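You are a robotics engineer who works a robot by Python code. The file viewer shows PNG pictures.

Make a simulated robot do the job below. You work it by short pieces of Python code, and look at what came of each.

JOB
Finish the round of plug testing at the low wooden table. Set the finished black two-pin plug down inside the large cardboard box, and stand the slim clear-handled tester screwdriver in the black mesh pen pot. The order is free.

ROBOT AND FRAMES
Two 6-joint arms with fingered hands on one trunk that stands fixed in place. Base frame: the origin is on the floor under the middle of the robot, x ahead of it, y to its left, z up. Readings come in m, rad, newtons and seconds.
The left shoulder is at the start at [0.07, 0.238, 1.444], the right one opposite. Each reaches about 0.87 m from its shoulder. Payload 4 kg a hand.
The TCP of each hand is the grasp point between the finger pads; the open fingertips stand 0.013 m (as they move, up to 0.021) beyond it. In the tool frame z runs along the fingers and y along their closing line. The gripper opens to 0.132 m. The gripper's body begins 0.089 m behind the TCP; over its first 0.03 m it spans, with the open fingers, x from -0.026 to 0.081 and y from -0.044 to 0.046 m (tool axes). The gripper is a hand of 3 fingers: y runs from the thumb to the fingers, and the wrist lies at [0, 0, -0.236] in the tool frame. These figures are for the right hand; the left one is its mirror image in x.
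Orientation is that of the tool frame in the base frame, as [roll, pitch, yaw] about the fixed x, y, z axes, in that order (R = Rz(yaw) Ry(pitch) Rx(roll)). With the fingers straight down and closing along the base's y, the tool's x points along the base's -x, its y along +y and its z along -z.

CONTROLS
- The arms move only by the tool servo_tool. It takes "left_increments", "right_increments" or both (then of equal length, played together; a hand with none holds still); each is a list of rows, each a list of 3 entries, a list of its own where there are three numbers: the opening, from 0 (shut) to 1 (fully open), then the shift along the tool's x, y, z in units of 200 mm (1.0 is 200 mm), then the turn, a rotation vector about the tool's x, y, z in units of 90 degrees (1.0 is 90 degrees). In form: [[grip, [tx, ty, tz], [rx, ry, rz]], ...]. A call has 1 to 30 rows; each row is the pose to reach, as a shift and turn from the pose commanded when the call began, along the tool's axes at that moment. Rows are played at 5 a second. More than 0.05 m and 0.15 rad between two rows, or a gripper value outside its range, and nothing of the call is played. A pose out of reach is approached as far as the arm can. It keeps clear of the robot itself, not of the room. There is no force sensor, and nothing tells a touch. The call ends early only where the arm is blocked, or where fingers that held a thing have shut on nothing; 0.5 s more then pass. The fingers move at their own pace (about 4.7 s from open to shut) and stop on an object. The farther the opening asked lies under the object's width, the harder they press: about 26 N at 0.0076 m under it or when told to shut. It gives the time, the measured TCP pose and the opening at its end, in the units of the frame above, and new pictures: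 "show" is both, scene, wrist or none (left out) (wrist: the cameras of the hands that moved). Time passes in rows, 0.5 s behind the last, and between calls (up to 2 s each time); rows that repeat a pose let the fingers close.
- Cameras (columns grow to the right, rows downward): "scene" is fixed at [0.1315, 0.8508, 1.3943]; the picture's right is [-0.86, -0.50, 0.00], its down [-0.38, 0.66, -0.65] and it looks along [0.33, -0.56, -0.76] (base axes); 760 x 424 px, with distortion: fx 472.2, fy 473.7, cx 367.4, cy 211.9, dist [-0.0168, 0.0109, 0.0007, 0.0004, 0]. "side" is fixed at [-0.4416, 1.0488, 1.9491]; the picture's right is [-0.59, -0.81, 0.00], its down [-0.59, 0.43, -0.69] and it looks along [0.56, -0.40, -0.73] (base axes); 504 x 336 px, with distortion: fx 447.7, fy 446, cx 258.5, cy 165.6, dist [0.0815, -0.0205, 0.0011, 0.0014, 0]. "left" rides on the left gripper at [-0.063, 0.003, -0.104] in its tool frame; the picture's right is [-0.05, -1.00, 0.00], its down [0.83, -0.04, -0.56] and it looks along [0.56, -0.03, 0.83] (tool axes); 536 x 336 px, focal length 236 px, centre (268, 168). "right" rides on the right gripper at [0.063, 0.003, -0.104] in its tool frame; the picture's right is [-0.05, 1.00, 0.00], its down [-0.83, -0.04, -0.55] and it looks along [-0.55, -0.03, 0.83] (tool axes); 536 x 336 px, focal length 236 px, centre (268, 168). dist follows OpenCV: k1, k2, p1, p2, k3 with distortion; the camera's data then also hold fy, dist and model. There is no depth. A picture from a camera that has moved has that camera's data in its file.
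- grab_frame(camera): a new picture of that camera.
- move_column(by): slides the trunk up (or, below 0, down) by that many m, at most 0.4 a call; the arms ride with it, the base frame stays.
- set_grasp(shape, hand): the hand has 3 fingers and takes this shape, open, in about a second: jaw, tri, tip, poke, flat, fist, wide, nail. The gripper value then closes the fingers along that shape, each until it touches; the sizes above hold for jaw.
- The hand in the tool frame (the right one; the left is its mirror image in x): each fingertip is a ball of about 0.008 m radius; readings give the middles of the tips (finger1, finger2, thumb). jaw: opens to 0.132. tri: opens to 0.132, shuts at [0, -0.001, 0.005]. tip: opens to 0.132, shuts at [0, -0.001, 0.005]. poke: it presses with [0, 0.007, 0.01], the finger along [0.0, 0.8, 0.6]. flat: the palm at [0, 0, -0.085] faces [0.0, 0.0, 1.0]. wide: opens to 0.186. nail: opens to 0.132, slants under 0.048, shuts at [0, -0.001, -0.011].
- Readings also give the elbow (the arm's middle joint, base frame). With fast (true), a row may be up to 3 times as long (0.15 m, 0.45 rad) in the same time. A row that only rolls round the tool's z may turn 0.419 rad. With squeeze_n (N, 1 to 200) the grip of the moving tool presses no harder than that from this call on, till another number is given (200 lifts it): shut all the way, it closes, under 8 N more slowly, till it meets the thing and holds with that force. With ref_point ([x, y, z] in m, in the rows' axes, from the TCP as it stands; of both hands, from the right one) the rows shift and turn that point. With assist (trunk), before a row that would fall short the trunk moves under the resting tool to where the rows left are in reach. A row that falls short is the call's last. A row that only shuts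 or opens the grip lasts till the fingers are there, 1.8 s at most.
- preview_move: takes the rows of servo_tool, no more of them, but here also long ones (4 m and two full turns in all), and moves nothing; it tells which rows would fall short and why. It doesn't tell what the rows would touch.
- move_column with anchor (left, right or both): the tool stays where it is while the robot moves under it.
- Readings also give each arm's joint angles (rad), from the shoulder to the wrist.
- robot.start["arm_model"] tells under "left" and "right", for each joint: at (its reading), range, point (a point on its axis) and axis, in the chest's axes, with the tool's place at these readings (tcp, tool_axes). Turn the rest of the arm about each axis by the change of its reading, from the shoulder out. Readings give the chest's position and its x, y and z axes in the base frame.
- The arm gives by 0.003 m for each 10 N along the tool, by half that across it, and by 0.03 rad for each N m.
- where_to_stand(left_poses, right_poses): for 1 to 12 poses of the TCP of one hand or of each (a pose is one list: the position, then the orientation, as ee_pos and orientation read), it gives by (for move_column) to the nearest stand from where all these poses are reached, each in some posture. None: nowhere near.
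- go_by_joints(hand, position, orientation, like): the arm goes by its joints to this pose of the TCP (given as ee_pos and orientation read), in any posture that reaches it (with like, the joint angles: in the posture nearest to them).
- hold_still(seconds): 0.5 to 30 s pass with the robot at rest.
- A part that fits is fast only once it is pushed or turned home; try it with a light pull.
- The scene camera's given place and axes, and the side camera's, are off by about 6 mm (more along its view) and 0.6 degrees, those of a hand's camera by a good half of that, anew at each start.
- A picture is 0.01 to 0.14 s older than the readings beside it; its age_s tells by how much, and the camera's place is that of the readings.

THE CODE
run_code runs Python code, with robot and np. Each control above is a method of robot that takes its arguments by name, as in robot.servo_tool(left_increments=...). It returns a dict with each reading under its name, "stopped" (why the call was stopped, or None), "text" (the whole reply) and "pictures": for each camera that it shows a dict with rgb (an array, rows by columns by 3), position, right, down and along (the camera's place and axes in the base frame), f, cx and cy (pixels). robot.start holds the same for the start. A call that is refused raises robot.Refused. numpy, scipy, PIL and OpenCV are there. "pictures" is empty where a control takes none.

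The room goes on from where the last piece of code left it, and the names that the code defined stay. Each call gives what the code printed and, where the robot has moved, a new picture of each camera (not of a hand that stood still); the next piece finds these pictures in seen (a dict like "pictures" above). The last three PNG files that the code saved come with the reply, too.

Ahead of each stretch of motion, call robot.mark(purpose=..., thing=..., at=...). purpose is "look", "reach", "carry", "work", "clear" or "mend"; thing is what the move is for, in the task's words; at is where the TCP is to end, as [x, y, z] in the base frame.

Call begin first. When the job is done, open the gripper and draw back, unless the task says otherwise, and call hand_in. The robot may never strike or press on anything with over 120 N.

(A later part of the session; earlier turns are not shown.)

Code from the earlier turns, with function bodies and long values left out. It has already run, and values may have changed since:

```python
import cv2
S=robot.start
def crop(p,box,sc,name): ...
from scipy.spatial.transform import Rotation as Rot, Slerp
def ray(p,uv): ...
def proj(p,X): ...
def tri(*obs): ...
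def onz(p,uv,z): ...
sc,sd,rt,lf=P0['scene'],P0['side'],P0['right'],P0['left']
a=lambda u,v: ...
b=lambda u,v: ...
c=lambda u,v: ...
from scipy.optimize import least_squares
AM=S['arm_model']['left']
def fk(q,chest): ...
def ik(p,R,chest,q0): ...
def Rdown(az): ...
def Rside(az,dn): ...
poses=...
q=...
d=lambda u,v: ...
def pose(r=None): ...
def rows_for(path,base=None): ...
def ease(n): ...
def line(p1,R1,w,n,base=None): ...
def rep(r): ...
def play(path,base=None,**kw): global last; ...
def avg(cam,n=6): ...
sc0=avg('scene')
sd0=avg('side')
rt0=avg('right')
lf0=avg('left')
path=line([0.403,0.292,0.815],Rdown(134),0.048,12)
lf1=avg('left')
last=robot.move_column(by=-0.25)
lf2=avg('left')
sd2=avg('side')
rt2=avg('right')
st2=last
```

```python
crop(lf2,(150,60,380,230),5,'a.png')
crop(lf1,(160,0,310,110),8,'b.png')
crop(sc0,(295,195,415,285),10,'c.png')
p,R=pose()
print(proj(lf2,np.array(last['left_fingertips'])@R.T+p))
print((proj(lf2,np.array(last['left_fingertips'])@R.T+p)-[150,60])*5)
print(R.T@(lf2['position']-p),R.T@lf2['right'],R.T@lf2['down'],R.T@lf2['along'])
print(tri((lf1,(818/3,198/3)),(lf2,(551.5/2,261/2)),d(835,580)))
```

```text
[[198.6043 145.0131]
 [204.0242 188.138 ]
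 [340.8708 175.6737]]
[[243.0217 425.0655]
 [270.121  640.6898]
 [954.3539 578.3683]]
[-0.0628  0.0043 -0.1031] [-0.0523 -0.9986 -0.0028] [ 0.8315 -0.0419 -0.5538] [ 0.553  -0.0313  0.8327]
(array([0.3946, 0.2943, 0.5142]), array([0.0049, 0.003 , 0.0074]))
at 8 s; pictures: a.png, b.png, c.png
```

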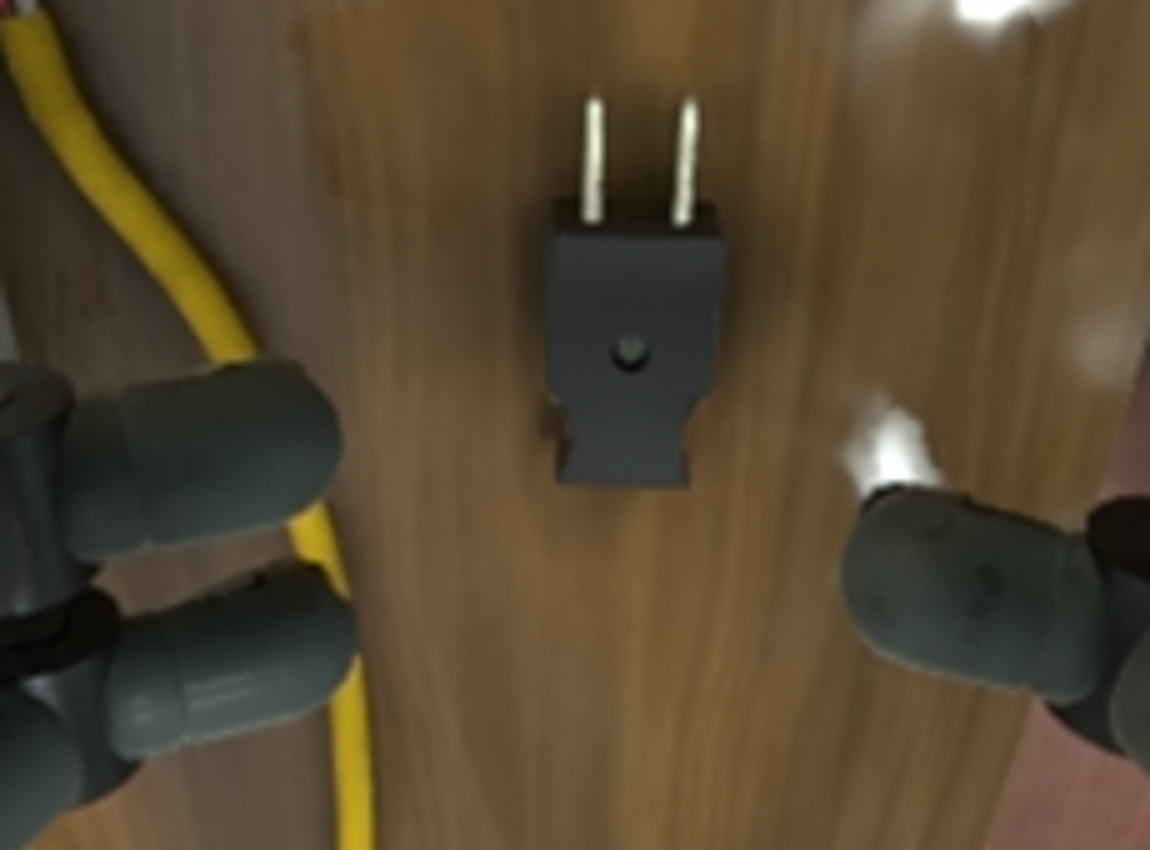

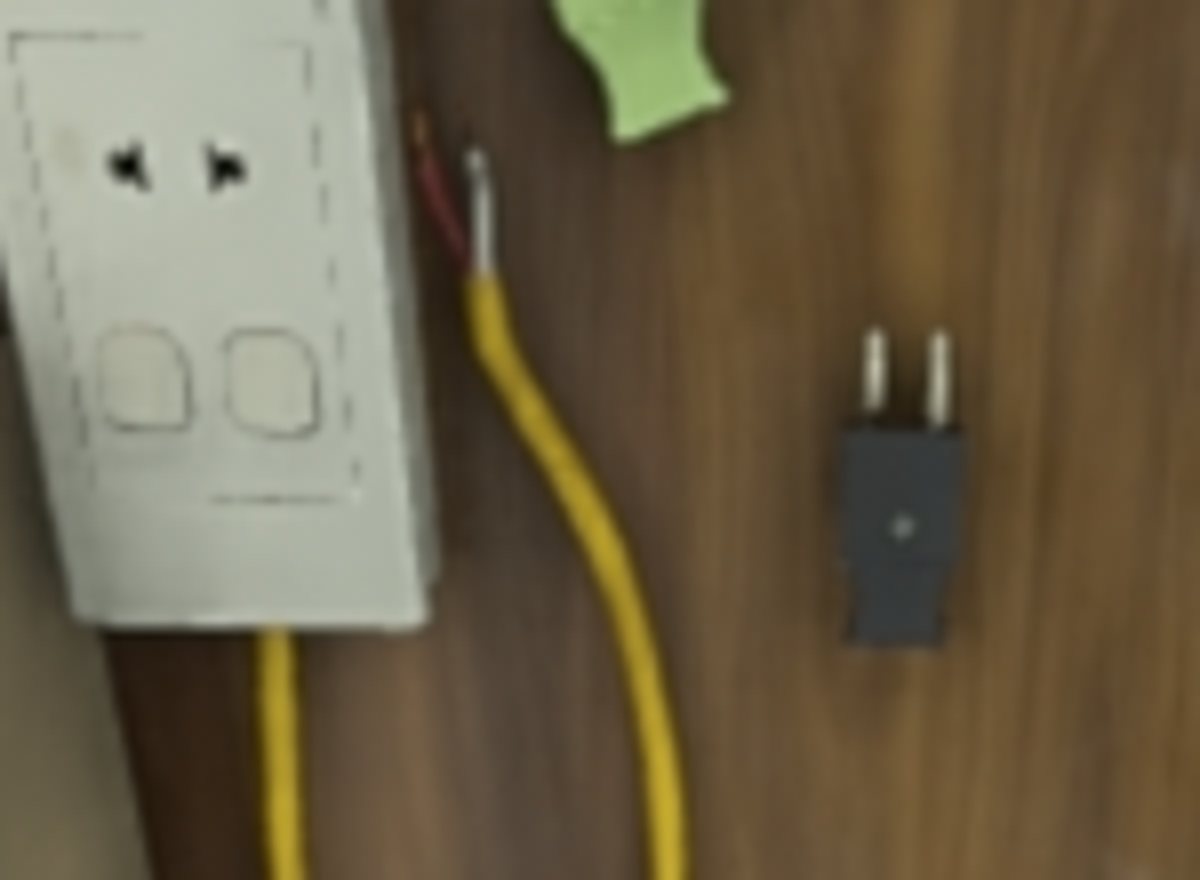

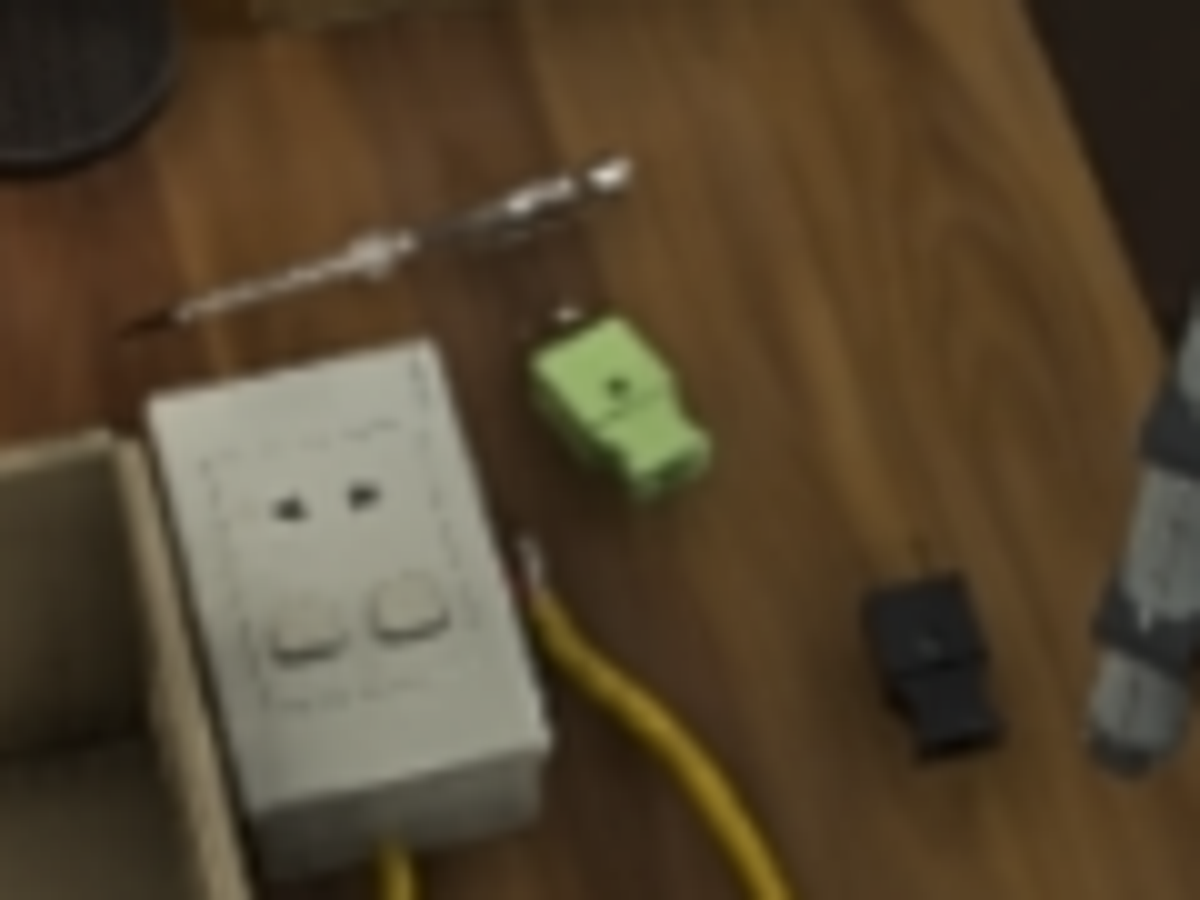

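```python
pics={'sc':('scene',sc0),'sd':('side',sd0),'r0':('right',rt0),'l0':('left',lf0),'l1':('left',lf1),'l2':('left',lf2)}
def T(k,x0,y0,s): return lambda u,v:(k,(x0+u/s,y0+v/s))
A=T('sc',200,110,4);B=T('sd',165,100,6);C=T('r0',336,60,4);D=T('sc',295,195,10);L1=T('l1',160,0,8);L1b=T('l1',0,0,3);L2=T('l2',150,60,5);L2b=T('l2',0,0,2)
pts={'screw':[L2(630,350),L1(902,526),D(930,643)],
'pfl':[L2(550,234),L1(845,430),D(866,592)],'pfr':[L2(726,238),L1(965,432),D(961,571)],
'pbl':[L2(557,484),L1(846,645),D(920,738)],'pbr':[L2(689,487),L1(944,647),D(998,720)],
'pin1':[L2(596,97),L1(876,328)],'pin2':[L2(691,98),L1(940,330)],
'h1':[L1(128,165),L2b(27,68),D(290,509),B(554,537)],'h2':[L1(227,168),L2b(93,70),D(364,494),B(577,540)],
'snl':[L1(76,622),L2b(80,320),D(252,815),B(504,620)],'snr':[L1(428,626),D(550,742),B(603,631)],
'yel':[L1(483,277),L2b(309,126),D(540,593)],
'g1':[L1(617,142),L2b(374,50),D(635,475)],'g2':[L1(731,98),L2b(447,21),D(708,440)],
'estop':[('l0',(367,93)),L1b(1146,217),L2b(875,205),('sc',(360+401/3,921/3)),('sd',(200+459/3,789/3))],
'led':[('sc',(360+484/3,746/3)),('sd',(200+574/3,712/3)),('l0',(450.5,97.5))],
'bfr':[L1b(388,140),A(432,515),B(495,490)],'seam':[L1b(357,306),A(295,820),B(325,688)],
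'gbox':[L1b(260,459),A(142,1017),B(163,775)],
'gscrew':[D(617,385),C(717,384)],'collar':[D(372,254),B(626,471),C(594,507)],'tip':[D(120,334),C(668,562)],
'potb':[A(388,360),B(546,372)],'pott':[A(374,262),B(544,285),C(612,797)],'lamp':[A(163,90),B(415,107)],
'bfl':[A(40,595),B(197,458)],'bnr':[A(553,1050),B(410,870)],'bnl':[A(78,1175),B(75,828)]}
tipobs=[('l2',np.array(st2['left_fingertips'][i])@pose(st2)[1].T+pose(st2)[0],L2(*uv)[1]) for i,uv in enumerate([(255,440),(280,638),(938,578)])]
def corr(p,e):
    M=np.array([p['right'],p['down'],p['along']]).T
    M2=M@Rot.from_rotvec(e[3:]).as_matrix();q=dict(p)
    q['position']=np.array(p['position'])+M@e[:3];q['right'],q['down'],q['along']=M2.T;return q
def BA():
    cams=['scene','side','left','right'];hk=[k for k in pics if pics[k][0] in('left','right')];names=list(pts)
    X0=np.array([tri(*[(pics[k][1],uv) for k,uv in pts[n]])[0] for n in names])
    nc=6*(4+len(hk))
    def unpack(x):
        E=x[:24].reshape(4,6);F=x[24:nc].reshape(-1,6)
        return E,F,{k:corr(p,E[cams.index(cm)]+(F[hk.index(k)] if k in hk else 0)) for k,(cm,p) in pics.items()},x[nc:].reshape(-1,3)
    sg=np.array([[.004,.004,.007,.007,.007,.007]]*2+[[.002,.002,.004,.004,.004,.004]]*2)
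    ob={k:[(i,uv) for i,n in enumerate(names) for kk,uv in pts[n] if kk==k] for k in pics}
    def res(x):
        E,F,Q,X=unpack(x);r=[(E/sg).ravel(),(F/np.array([.0007]*3+[.002]*3)).ravel()]
        for k,o in ob.items():
            if o: r.append(((proj(Q[k],X[[i for i,_ in o]])-np.array([uv for _,uv in o]))/0.6).ravel())
        for k,Xt,uv in tipobs: r.append((proj(Q[k],Xt)-uv)/2.5)
        return np.concatenate(r)
    s=least_squares(res,np.r_[np.zeros(nc),X0.ravel()],loss='soft_l1',f_scale=2,x_scale=0.003)
    E,F,Q,X=unpack(s.x);sdv=np.sqrt(np.diag(np.linalg.inv(s.jac.T@s.jac)))[nc:].reshape(-1,3)
    print(E)
    for i,n in enumerate(names): print(n,X[i],sdv[i],[round(float(np.linalg.norm(proj(Q[k],X[i])-uv)),1) for k,uv in pts[n]])
    return dict(zip(cams,E)),Q,dict(zip(names,X))
E,Q,X=BA()
# table height by texture
def ortho(p,z,xs,ys):
    G=np.stack(list(np.meshgrid(xs,ys))+[np.full((len(ys),len(xs)),z)],-1).reshape(-1,3)
    uv=(proj(p,G)-0.5).reshape(len(ys),len(xs),2).astype(np.float32)
    return cv2.remap(p['rgb'],uv[...,0],uv[...,1],cv2.INTER_CUBIC)
for z in (0.485,0.49,0.495): print(z,onz(Q['l2'],L2(555,200)[1],z),onz(Q['l2'],L2(716,203)[1],z))
```

```text
[[ 0.0023  0.0005 -0.0109  0.0043  0.004  -0.0113]
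 [-0.0007 -0.0008  0.0011 -0.0001  0.0027 -0.0022]
 [ 0.0004 -0.0006 -0.0023  0.0042 -0.0036  0.0006]
 [-0.0002  0.     -0.0029 -0.0003  0.0007  0.    ]]
screw [0.3946 0.2904 0.5157] [0.0011 0.0012 0.0023] [0.1, 0.3, 0.2]
pfl [0.415  0.2867 0.5166] [0.001  0.0012 0.0024] [0.2, 0.2, 0.4]
pfr [0.3984 0.2696 0.5166] [0.0011 0.0011 0.0025] [0.0, 0.1, 0.0]
pbl [0.385  0.3141 0.5146] [0.0011 0.0012 0.0022] [0.1, 0.1, 0.2]
pbr [0.3708 0.2995 0.5146] [0.0011 0.0012 0.0022] [0.2, 0.1, 0.6]
pin1 [0.4236 0.2704 0.5146] [0.0014 0.0015 0.0069] [0.0, 0.1]
pin2 [0.4148 0.2616 0.5127] [0.0016 0.0012 0.0067] [0.0, 0.1]
h1 [0.5314 0.3471 0.5363] [0.0011 0.0014 0.002 ] [0.3, 0.1, 0.3, 0.0]
h2 [0.5195 0.3349 0.5369] [0.0011 0.0014 0.002 ] [0.1, 0.0, 0.1, 0.2]
snl [0.4945 0.4182 0.5356] [0.0011 0.0016 0.0019] [0.4, 0.3, 0.6, 0.7]
snr [0.4469 0.3688 0.5353] [0.0012 0.0014 0.0025] [0.2, 0.4, 0.3]
yel [0.4808 0.3197 0.5069] [0.001  0.0014 0.0025] [0.3, 0.2, 0.6]
g1 [0.4776 0.2844 0.5159] [0.001  0.0012 0.0027] [0.0, 0.0, 0.0]
g2 [0.4684 0.2644 0.5126] [0.001  0.0012 0.003 ] [0.2, 0.1, 0.4]
estop [0.1485 0.1165 0.2581] [0.0019 0.002  0.0037] [0.8, 0.4, 0.1, 0.3, 0.2]
led [ 0.1474 -0.12    0.2545] [0.0022 0.0056 0.0072] [0.4, 0.4, 0.6]
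bfr [0.5386 0.391  0.6088] [0.0012 0.0015 0.0024] [0.3, 0.5, 0.2]
seam [0.5352 0.5333 0.5058] [0.0016 0.0019 0.0027] [0.0, 0.1, 0.2]
gbox [0.5248 0.6611 0.5237] [0.0018 0.0021 0.0027] [0.1, 0.2, 0.2]
gscrew [0.4956 0.2636 0.5157] [0.0021 0.0027 0.0038] [0.1, 0.1]
collar [0.5735 0.2526 0.505 ] [0.0023 0.0026 0.0039] [0.2, 0.0, 0.2]
tip [0.6114 0.3062 0.5066] [0.0025 0.0027 0.0041] [0.3, 0.2]
potb [0.6894 0.2407 0.5022] [0.0113 0.0111 0.017 ] [0.0, 0.1]
pott [0.6854 0.2442 0.5944] [0.0027 0.0027 0.0038] [0.3, 0.8, 0.6]
lamp [0.7935 0.2791 0.7069] [0.0159 0.0128 0.0165] [0.2, 0.4]
bfl [0.6836 0.5335 0.6018] [0.0183 0.0102 0.0252] [0.0, 0.1]
bnr [0.3278 0.5979 0.6003] [0.0035 0.0037 0.0096] [0.0, 0.1]
bnl [0.4663 0.7445 0.6047] [0.0063 0.0031 0.0127] [0.0, 0.0]
0.485 [0.4114 0.2905 0.485 ] [0.3935 0.2718 0.485 ]
0.49 [0.4124 0.2893 0.49  ] [0.395  0.2711 0.49  ]
0.495 [0.4135 0.2881 0.495 ] [0.3965 0.2705 0.495 ]
at 8 s; pictures: none, as the robot has not moved
```

```python
g=np.array([0.3958,0.2897,0.5015])
robot.mark(purpose='reach',thing='black two-pin plug',at=g.tolist())
play(line(g,Rdown(135),0.038,8))
lf3=avg('left');sc3=avg('scene');st3=last
crop(lf3,(150,90,390,260),5,'a.png');crop(sc3,(330,200,440,290),9,'b.png')
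q3=corr(lf3,E['left'])
for n in ['screw','pfl','pfr','pbl','pbr','pin1','pin2']: print(n,(proj(q3,X[n])-[150,90])*5)
```

```text
stopped None
t 9.8
left_ee_pos [0.3962, 0.2899, 0.5001]
left_orientation [-3.138, 0.002, 2.353]
left_grip_width 0.0385
left_fingertips [[-0.0118, 0.0279, -0.0109], [0.0119, 0.027, -0.011], [-0.0002, -0.0282, -0.0122]]
left_joint angles [0.038, 0.112, 0.0, 1.166, 0.122, -1.206, 0.735]
right_ee_pos [0.3202, -0.1731, 0.524]
chest position [0.0015, -0.0005, 1.1949]
screw [610.8231 457.1806]
pfl [486.0562 301.1852]
pfr [759.4821 307.8675]
pbl [504.9904 624.1736]
pbr [695.1297 628.3591]
pin1 [555.3588  98.8463]
pin2 [707.7104  98.4994]
at 10 s; pictures: scene, left, side, a.png, b.png
```

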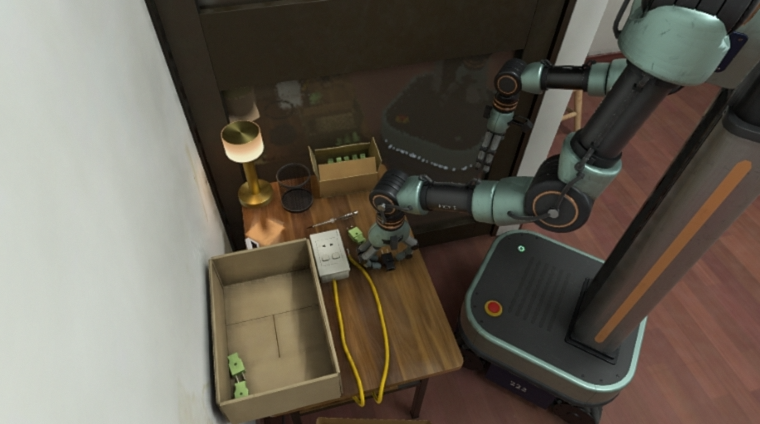

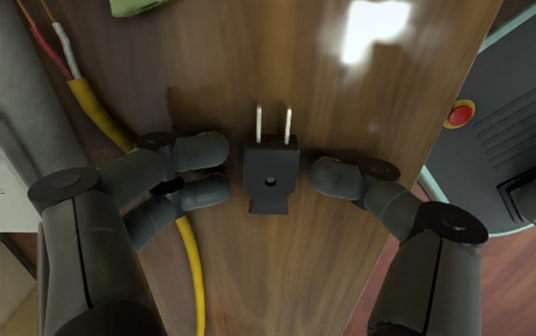

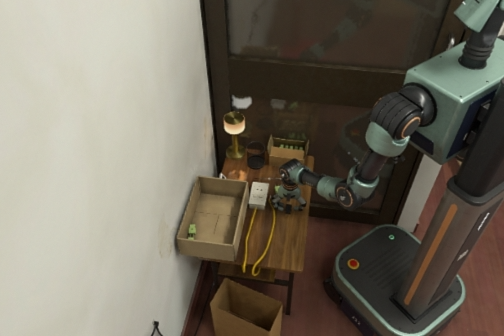

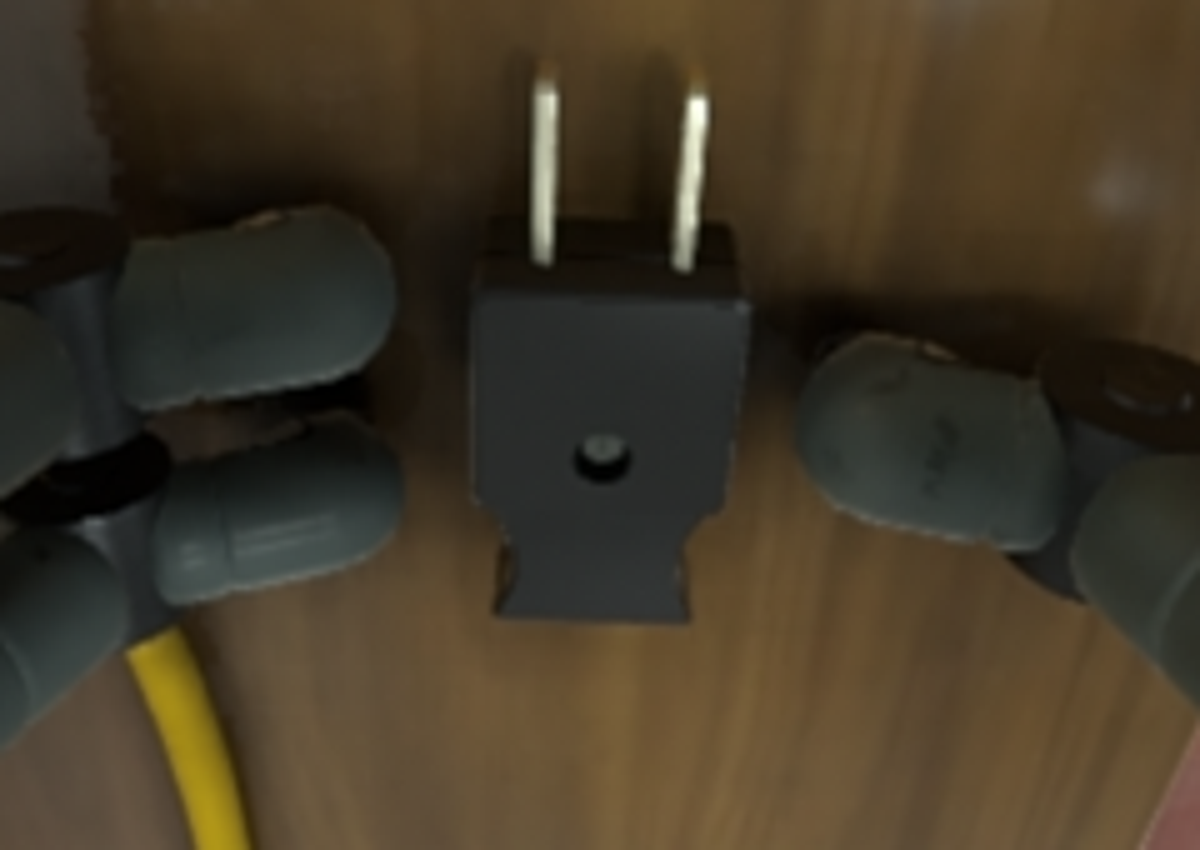

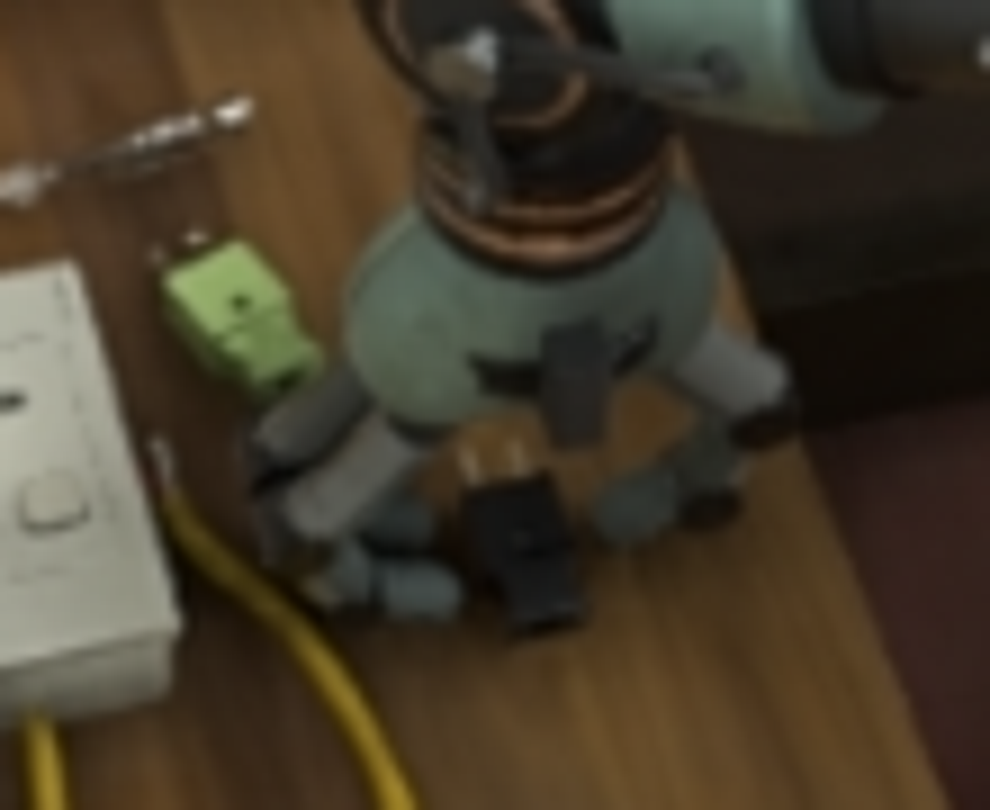

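```python
def rel(rows,**kw):
    global last
    last=robot.servo_tool(left_increments=[[w/0.132,(np.array(t)/0.2).tolist(),(np.array(r)/90.).tolist()] for w,t,r in rows],**kw);rep(last);return last
Z=[0,0,0]
rel([(0,Z,Z)],squeeze_n=10)
lf4=avg('left',3);st4=last;crop(lf4,(150,90,390,260),4,'a.png')
if 0.015<last['left_grip_width']<0.028:
    robot.mark(purpose='carry',thing='black two-pin plug',at=[0.49,0.545,0.506])
    rel([(0,[0,0,-z],Z) for z in (0.006,0.014,0.024,0.036,0.05)])
```

```text
stopped None
t 11.5
left_ee_pos [0.3948, 0.2903, 0.5008]
left_orientation [-3.138, 0.0, 2.353]
left_grip_width 0.0194
left_fingertips [[-0.0117, 0.0161, -0.0115], [0.0122, 0.0159, -0.0111], [-0.0003, -0.0202, -0.0121]]
left_joint angles [0.038, 0.112, 0.0, 1.166, 0.122, -1.206, 0.735]
right_ee_pos [0.3202, -0.1731, 0.524]
chest position [0.0015, -0.0005, 1.1949]
stopped None
t 13.2
left_ee_pos [0.3945, 0.2917, 0.5506]
left_orientation [-3.138, 0.0, 2.353]
left_grip_width 0.0182
left_fingertips [[-0.0117, 0.0161, -0.0115], [0.0122, 0.0159, -0.0111], [-0.0003, -0.0202, -0.0121]]
left_joint angles [-0.03, 0.134, 0.0, 1.41, 0.14, -1.381, 0.759]
right_ee_pos [0.3203, -0.1731, 0.5239]
chest position [0.0015, -0.0004, 1.1949]
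at 13 s; pictures: scene, left, side, a.png
```

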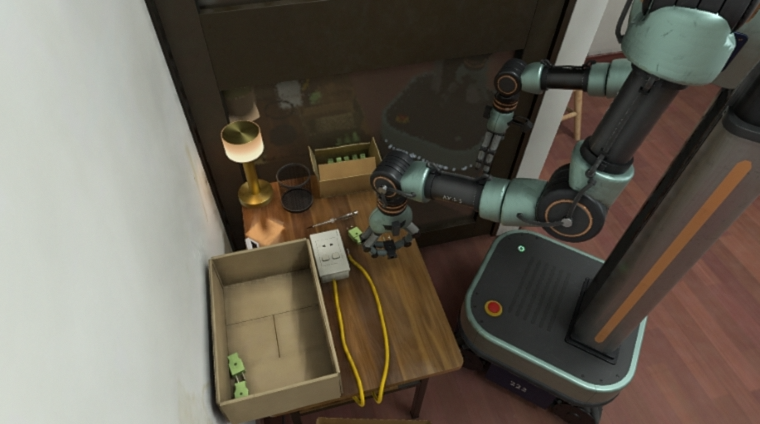

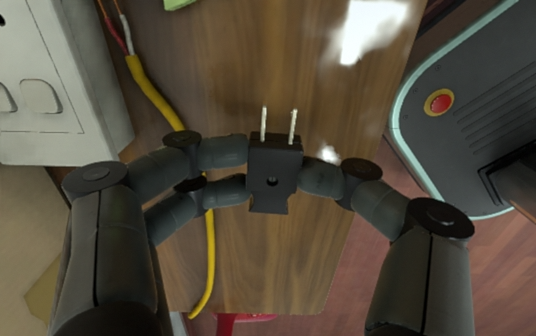

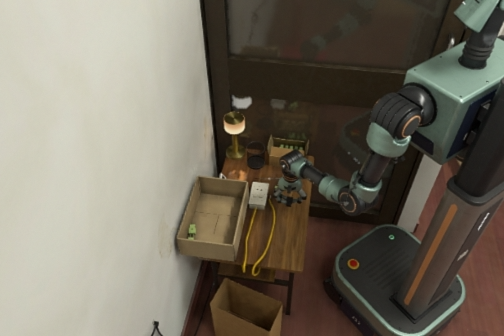

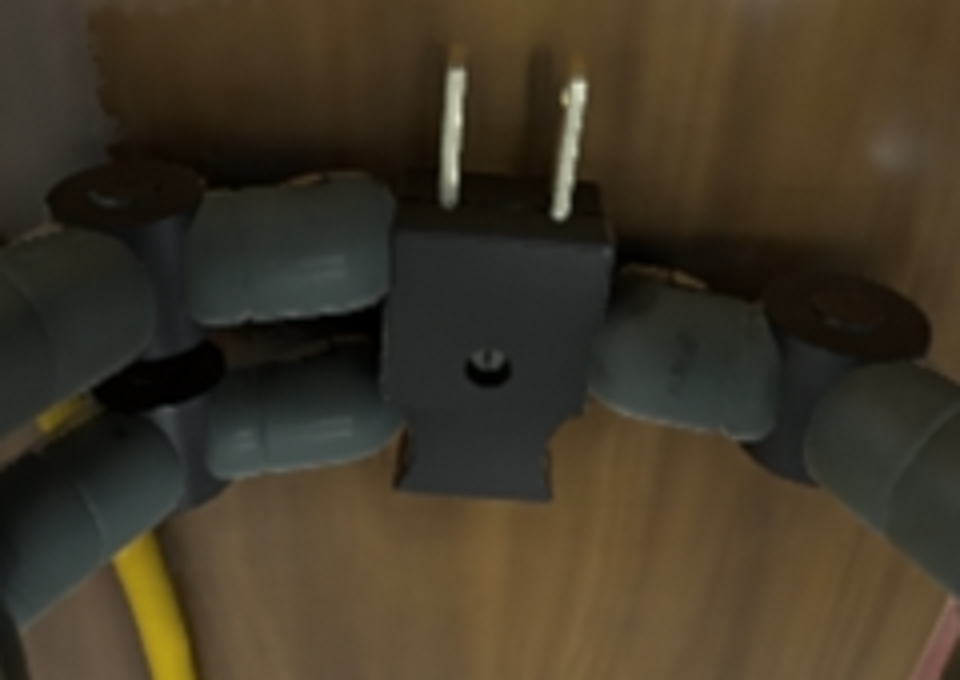

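```python
def bez(cps,R1,w,n,base=None,rs=lambda s:s):
    p0,R0=base or pose();rv=Rot.from_matrix(R0.T@R1).as_rotvec()
    from math import comb
    P=np.array([p0]+list(cps));m=len(P)-1;t=np.linspace(0,1,400)
    Cv=sum(comb(m,i)*((1-t)**(m-i)*t**i)[:,None]*P[i] for i in range(m+1))
    L=np.r_[0,np.cumsum(np.linalg.norm(np.diff(Cv,axis=0),axis=1))];L/=L[-1]
    return [(np.array([np.interp(s,L,Cv[:,j]) for j in range(3)]),R0@Rot.from_rotvec(rv*rs(s)).as_matrix(),w) for s in ease(n)]
bc=[onz(Q['sc'],A(*uv)[1],0.607) for uv in [(40,595),(432,515),(553,1050),(78,1175)]];print(np.array(bc),np.mean(bc,0))
path=bez([[0.395,0.292,0.66],[0.42,0.35,0.675],[0.505,0.557,0.668]],Rdown(135.5),0,15)
for p,R,w in path: print(p,round(0.7*p[0]+0.713*p[1],3))
pv=robot.preview_move(left_increments=rows_for(path+[(np.array([0.505,0.557,0.642]),Rdown(135.5),0)]));print(pv['text'])
if pv['text'].startswith('every row'):
    robot.mark(purpose='carry',thing='black two-pin plug',at=[0.505,0.557,0.505])
    play(path)
    lf5=avg('left');st5=last;crop(lf5,(0,0,536,336),2,'a.png')
```

```text
[[0.6801 0.5356 0.607 ]
 [0.5382 0.3901 0.607 ]
 [0.3261 0.6    0.607 ]
 [0.4653 0.7448 0.607 ]] [0.5024 0.5676 0.607 ]
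[0.3945 0.2917 0.5545] 0.484
[0.3948 0.2922 0.566 ] 0.485
[0.3957 0.2942 0.5846] 0.487
[0.3985 0.3007 0.6085] 0.493
[0.4052 0.3164 0.6331] 0.509
[0.4164 0.3428 0.6512] 0.536
[0.4299 0.3751 0.6614] 0.568
[0.4441 0.4093 0.6665] 0.603
[0.458  0.4429 0.6687] 0.636
[0.471  0.4744 0.6694] 0.668
[0.4825 0.5024 0.6693] 0.696
[0.492  0.5255 0.6689] 0.719
[0.4991 0.5427 0.6685] 0.736
[0.5035 0.5534 0.6681] 0.747
[0.505 0.557 0.668] 0.751
every row is in reach
left fingertips at the last pose, as now bent (base frame): [[0.527, 0.559, 0.655], [0.509, 0.575, 0.655], [0.492, 0.541, 0.656]]
stopped None
t 16.6
left_ee_pos [0.5066, 0.5572, 0.67]
left_orientation [3.139, 0.004, 2.361]
left_grip_width 0.0181
left_fingertips [[-0.0117, 0.0161, -0.0115], [0.0122, 0.0159, -0.0111], [-0.0003, -0.0202, -0.0121]]
left_joint angles [0.517, 0.6, 0.0, 0.801, 0.522, -1.419, 0.382]
right_ee_pos [0.3201, -0.1728, 0.524]
chest position [0.0018, 0.0015, 1.1954]
at 17 s; pictures: scene, left, side, a.png
```

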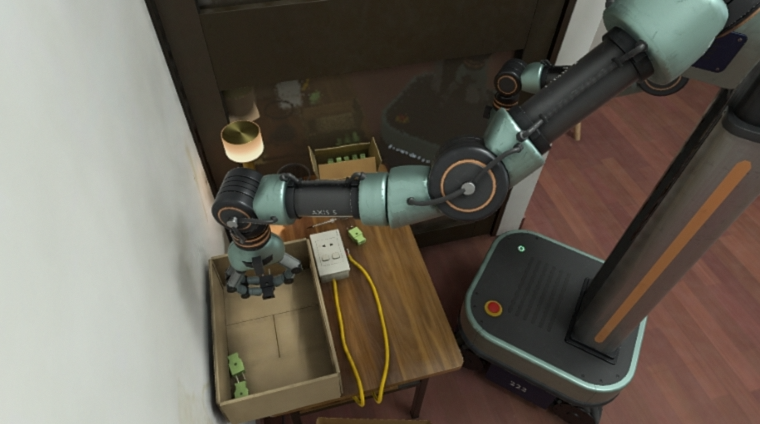

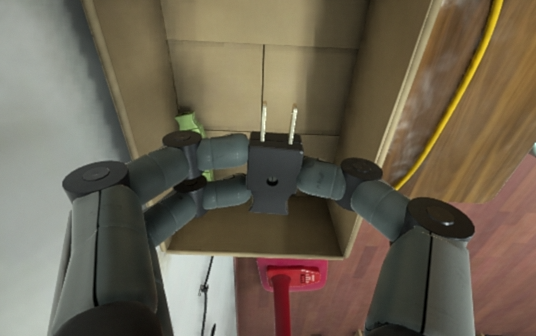

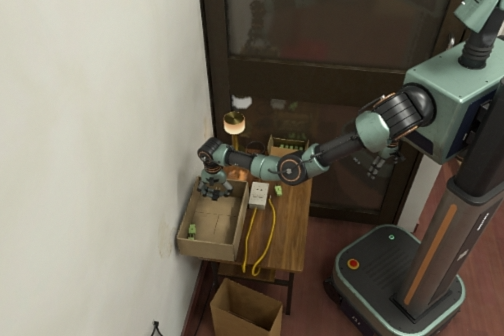

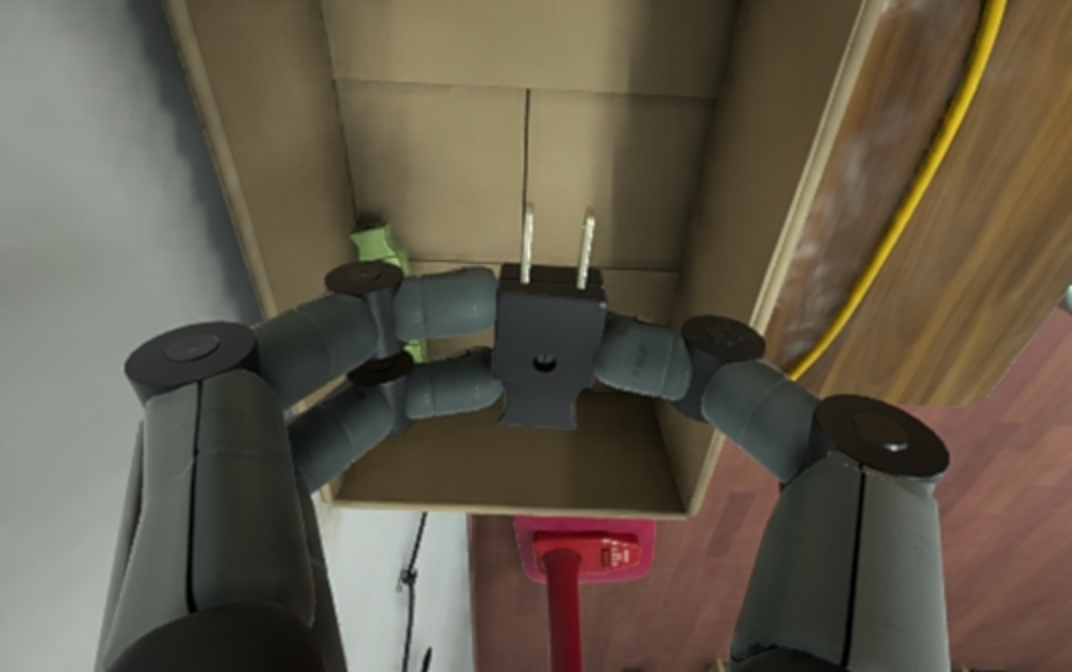

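```python
pics['l3']=('left',lf3);pics['l5']=('left',lf5)
L3=T('l3',150,90,5);L5=T('l5',0,0,2)
for n,uv in {'screw':(603,453),'pfl':(474,292),'pfr':(750,301),'pbl':(494,616),'pbr':(691,622),'pin1':(547,78),'pin2':(698,90)}.items(): pts[n].append(L3(*uv))
pts['yel'].append(('l3',(76,79.5)))
pts['seam'].append(L5(528,89));pts['bnr'].append(L5(692,516));pts['bnl'].append(L5(329,503))
pts['seamL']=[L5(335,77),A(107,861)]
E,Q,X=BA()
p,R=pose()
for uv in [(180,0),(270,320),(868,0),(760,320)]: print(R.T@(onz(Q['l5'],L5(*uv)[1],0.607)-p))
last=robot.move_column(by=-0.135);rep(last)
lf6=avg('left');st6=last;crop(lf6,(0,0,536,336),2,'a.png')
```

```text
[[ 0.0025 -0.0002 -0.0157  0.0035  0.0037 -0.008 ]
 [-0.0016 -0.0013 -0.0032 -0.0003  0.0028  0.0008]
 [ 0.0012 -0.0001 -0.0018  0.0054 -0.0067  0.003 ]
 [-0.0003  0.0001 -0.0034 -0.0006  0.0008  0.0003]]
screw [0.3946 0.2907 0.5153] [0.001  0.0012 0.002 ] [0.3, 0.2, 0.3, 0.2]
pfl [0.4151 0.287  0.5157] [0.0009 0.0012 0.0021] [0.1, 0.2, 0.4, 0.2]
pfr [0.3984 0.2699 0.5159] [0.001  0.0011 0.0021] [0.1, 0.1, 0.1, 0.1]
pbl [0.3852 0.3148 0.5135] [0.001  0.0012 0.0019] [0.2, 0.1, 0.3, 0.3]
pbr [0.3706 0.2998 0.5137] [0.0011 0.0012 0.002 ] [0.1, 0.3, 0.7, 0.3]
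pin1 [0.4229 0.2713 0.5081] [0.0011 0.0013 0.0037] [0.4, 0.4, 0.2]
pin2 [0.4147 0.2618 0.5121] [0.0012 0.0012 0.0035] [0.0, 0.0, 0.0]
h1 [0.5321 0.3472 0.5355] [0.0011 0.0014 0.002 ] [0.2, 0.1, 0.3, 0.1]
h2 [0.5202 0.3351 0.5361] [0.0011 0.0013 0.002 ] [0.1, 0.0, 0.1, 0.3]
snl [0.4954 0.4187 0.5348] [0.001  0.0015 0.0019] [0.3, 0.3, 0.6, 0.6]
snr [0.4475 0.3692 0.5344] [0.0012 0.0014 0.0025] [0.2, 0.4, 0.2]
yel [0.4813 0.3201 0.5051] [0.001  0.0013 0.0021] [0.3, 0.0, 0.8, 0.1]
g1 [0.4778 0.2845 0.5148] [0.001  0.0012 0.0026] [0.0, 0.0, 0.1]
g2 [0.4685 0.2644 0.5116] [0.0009 0.0012 0.0029] [0.3, 0.2, 0.5]
estop [0.1476 0.1175 0.256 ] [0.0018 0.0019 0.0035] [0.7, 0.4, 0.1, 0.4, 0.4]
led [ 0.1458 -0.1183  0.2538] [0.0021 0.0055 0.0069] [0.4, 0.5, 0.6]
bfr [0.5393 0.3912 0.6081] [0.0012 0.0014 0.0023] [0.2, 0.4, 0.1]
seam [0.5377 0.5345 0.5035] [0.0012 0.0015 0.0025] [0.5, 0.3, 0.2, 0.4]
gbox [0.5269 0.6627 0.5223] [0.0017 0.0019 0.0026] [0.1, 0.2, 0.2]
gscrew [0.4959 0.2642 0.5158] [0.0021 0.0027 0.0038] [0.2, 0.2]
collar [0.5739 0.2531 0.5051] [0.0023 0.0026 0.004 ] [0.2, 0.1, 0.2]
tip [0.612  0.3068 0.5068] [0.0025 0.0027 0.0041] [0.2, 0.2]
potb [0.6903 0.2408 0.5023] [0.0113 0.0111 0.0171] [0.0, 0.0]
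pott [0.6858 0.2444 0.5951] [0.0027 0.0027 0.0039] [0.4, 0.7, 0.6]
lamp [0.7937 0.2795 0.7089] [0.0157 0.0127 0.0164] [0.1, 0.3]
bfl [0.6875 0.5332 0.5994] [0.0184 0.0102 0.0254] [0.0, 0.1]
bnr [0.3256 0.6022 0.6082] [0.0015 0.0015 0.0021] [0.2, 0.4, 0.1]
bnl [0.4672 0.7472 0.607 ] [0.0015 0.002  0.0021] [0.3, 0.2, 0.2]
seamL [0.6075 0.6034 0.5039] [0.0016 0.0018 0.0035] [0.1, 0.1]
[-0.0667  0.1062  0.0635]
[0.0426 0.1088 0.0631]
[-0.0758 -0.0931  0.0631]
[ 0.0324 -0.0951  0.0626]
stopped None
t 18.8
left_ee_pos [0.5057, 0.556, 0.5356]
left_orientation [3.139, 0.004, 2.362]
left_grip_width 0.0181
left_fingertips [[-0.0117, 0.0161, -0.0115], [0.0122, 0.0159, -0.0111], [-0.0003, -0.0202, -0.0121]]
left_joint angles [0.518, 0.602, 0.0, 0.801, 0.522, -1.421, 0.382]
right_ee_pos [0.3197, -0.1745, 0.3885]
chest position [0.0016, 0.001, 1.0587]
at 19 s; pictures: scene, right, left, side, a.png
```

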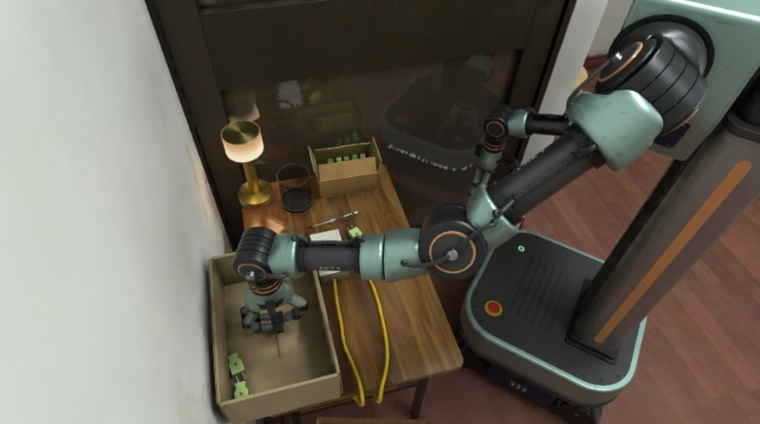

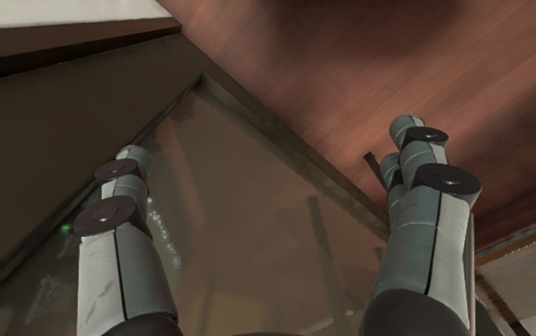

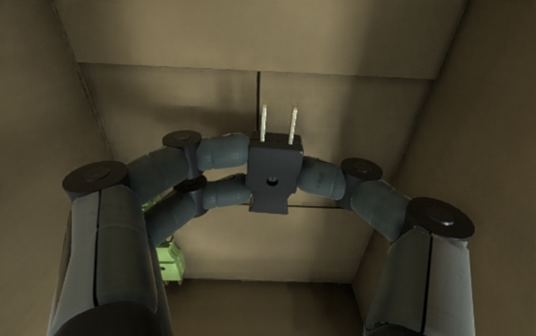

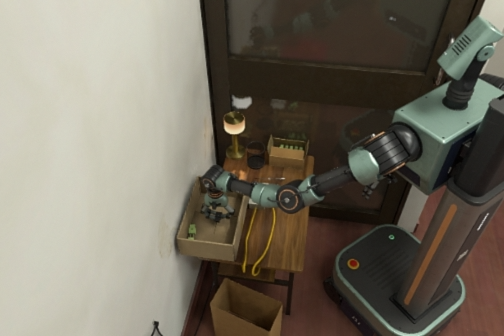

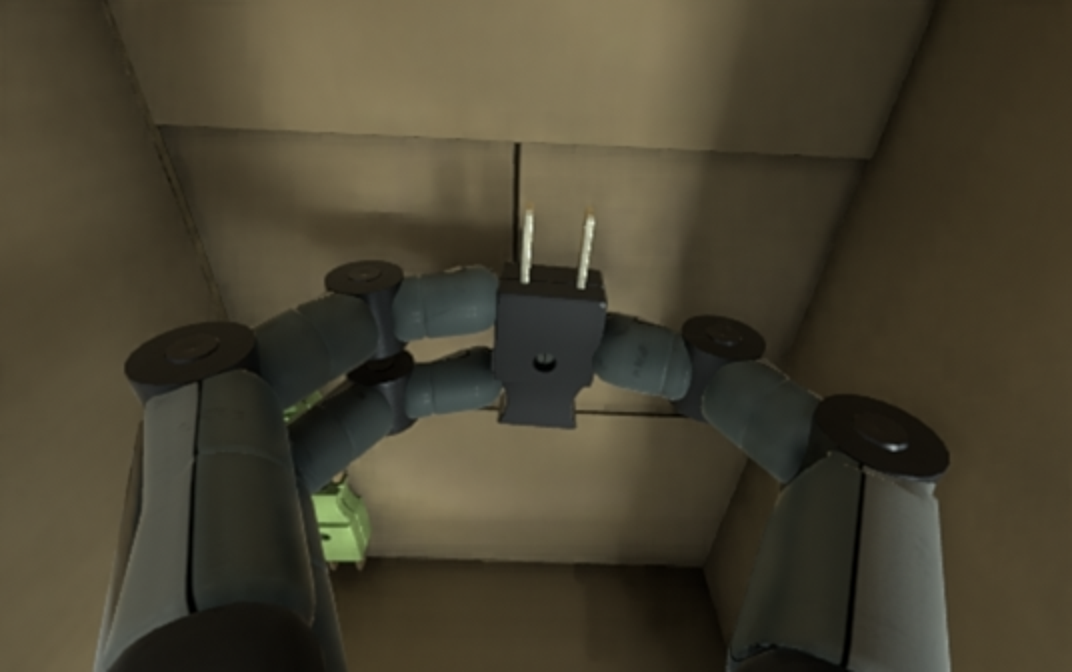

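```python
pics['l6']=('left',lf6);L6=T('l6',0,0,2)
pts['seam'].append(L6(518,142));pts['seamL'].append(L6(158,124));pts['seamR']=[L6(872,158),L5(716,98)]
import io,contextlib
with contextlib.redirect_stdout(io.StringIO()): E,Q,X=BA()
print([(n,X[n]) for n in ['seam','seamL','seamR','yel','pfl','pfr']])
for z in (0.498,0.501,0.504): print(z,onz(Q['l3'],L3(484,215)[1],z),onz(Q['l3'],L3(735,224)[1],z))
robot.mark(purpose='carry',thing='black two-pin plug',at=[0.505,0.556,0.503])
rel([(0,[0,0,0.032*s],Z) for s in ease(6)])
lf7=avg('left');st7=last;crop(lf7,(150,90,390,260),4,'a.png')
```

```text
[('seam', array([0.5377, 0.535 , 0.5029])), ('seamL', array([0.6066, 0.6042, 0.5033])), ('seamR', array([0.4709, 0.466 , 0.5067])), ('yel', array([0.4812, 0.3202, 0.5049])), ('pfl', array([0.415 , 0.2871, 0.5156])), ('pfr', array([0.3983, 0.2699, 0.5158]))]
0.498 [0.4148 0.2881 0.498 ] [0.3971 0.2702 0.498 ]
0.501 [0.4156 0.2869 0.501 ] [0.3984 0.2696 0.501 ]
0.504 [0.4165 0.2858 0.504 ] [0.3997 0.2689 0.504 ]
stopped None
t 20.3
left_ee_pos [0.5064, 0.558, 0.5039]
left_orientation [3.136, 0.004, 2.362]
left_grip_width 0.0186
left_fingertips [[-0.0117, 0.0161, -0.0115], [0.0122, 0.0159, -0.0111], [-0.0003, -0.0202, -0.0121]]
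left_joint angles [0.593, 0.562, 0.0, 0.597, 0.476, -1.295, 0.316]
right_ee_pos [0.3196, -0.1748, 0.3882]
chest position [0.0011, -0.0006, 1.0596]
at 20 s; pictures: scene, left, side, a.png
```

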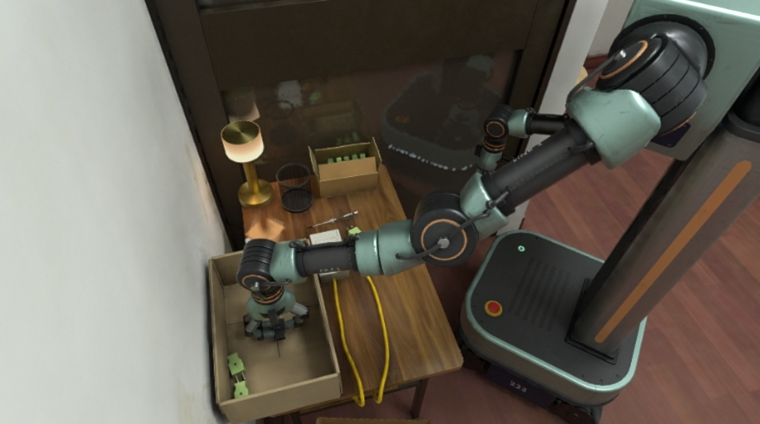

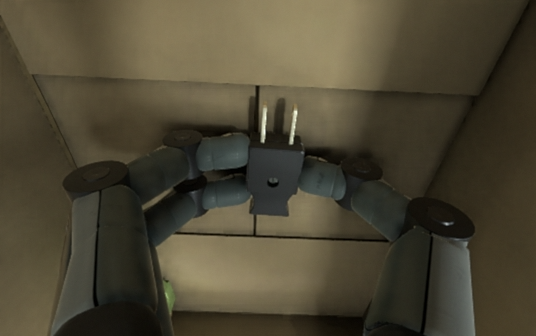

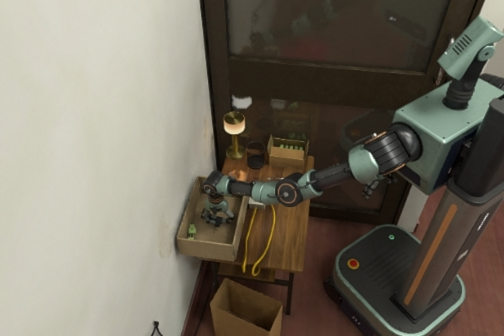

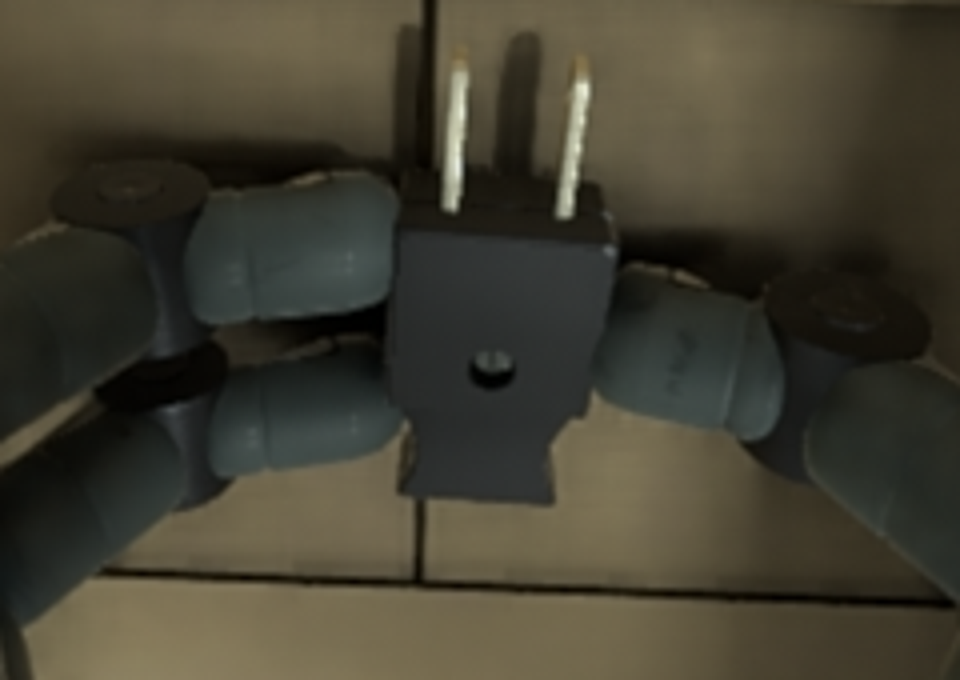

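```python
crop(sc0,(210,110,400,250),6,'a.png')
crop(sd2,(215,105,320,200),11,'b.png')
crop(rt0,(446,120,536,336),6,'c.png')
for uv in [(120,334),(372,254),(632,168)]: print(onz(Q['sc'],D(*uv)[1],0.507))
print('pins',onz(Q['r0'],C(650,440)[1],0.509),onz(Q['r0'],C(630,428)[1],0.509))
```

```text
[0.6111 0.3079 0.507 ]
[0.5723 0.2551 0.507 ]
[0.5317 0.198  0.507 ]
pins [0.5309 0.257  0.509 ] [0.5233 0.2441 0.509 ]
at 20 s; pictures: a.png, b.png, c.png
```

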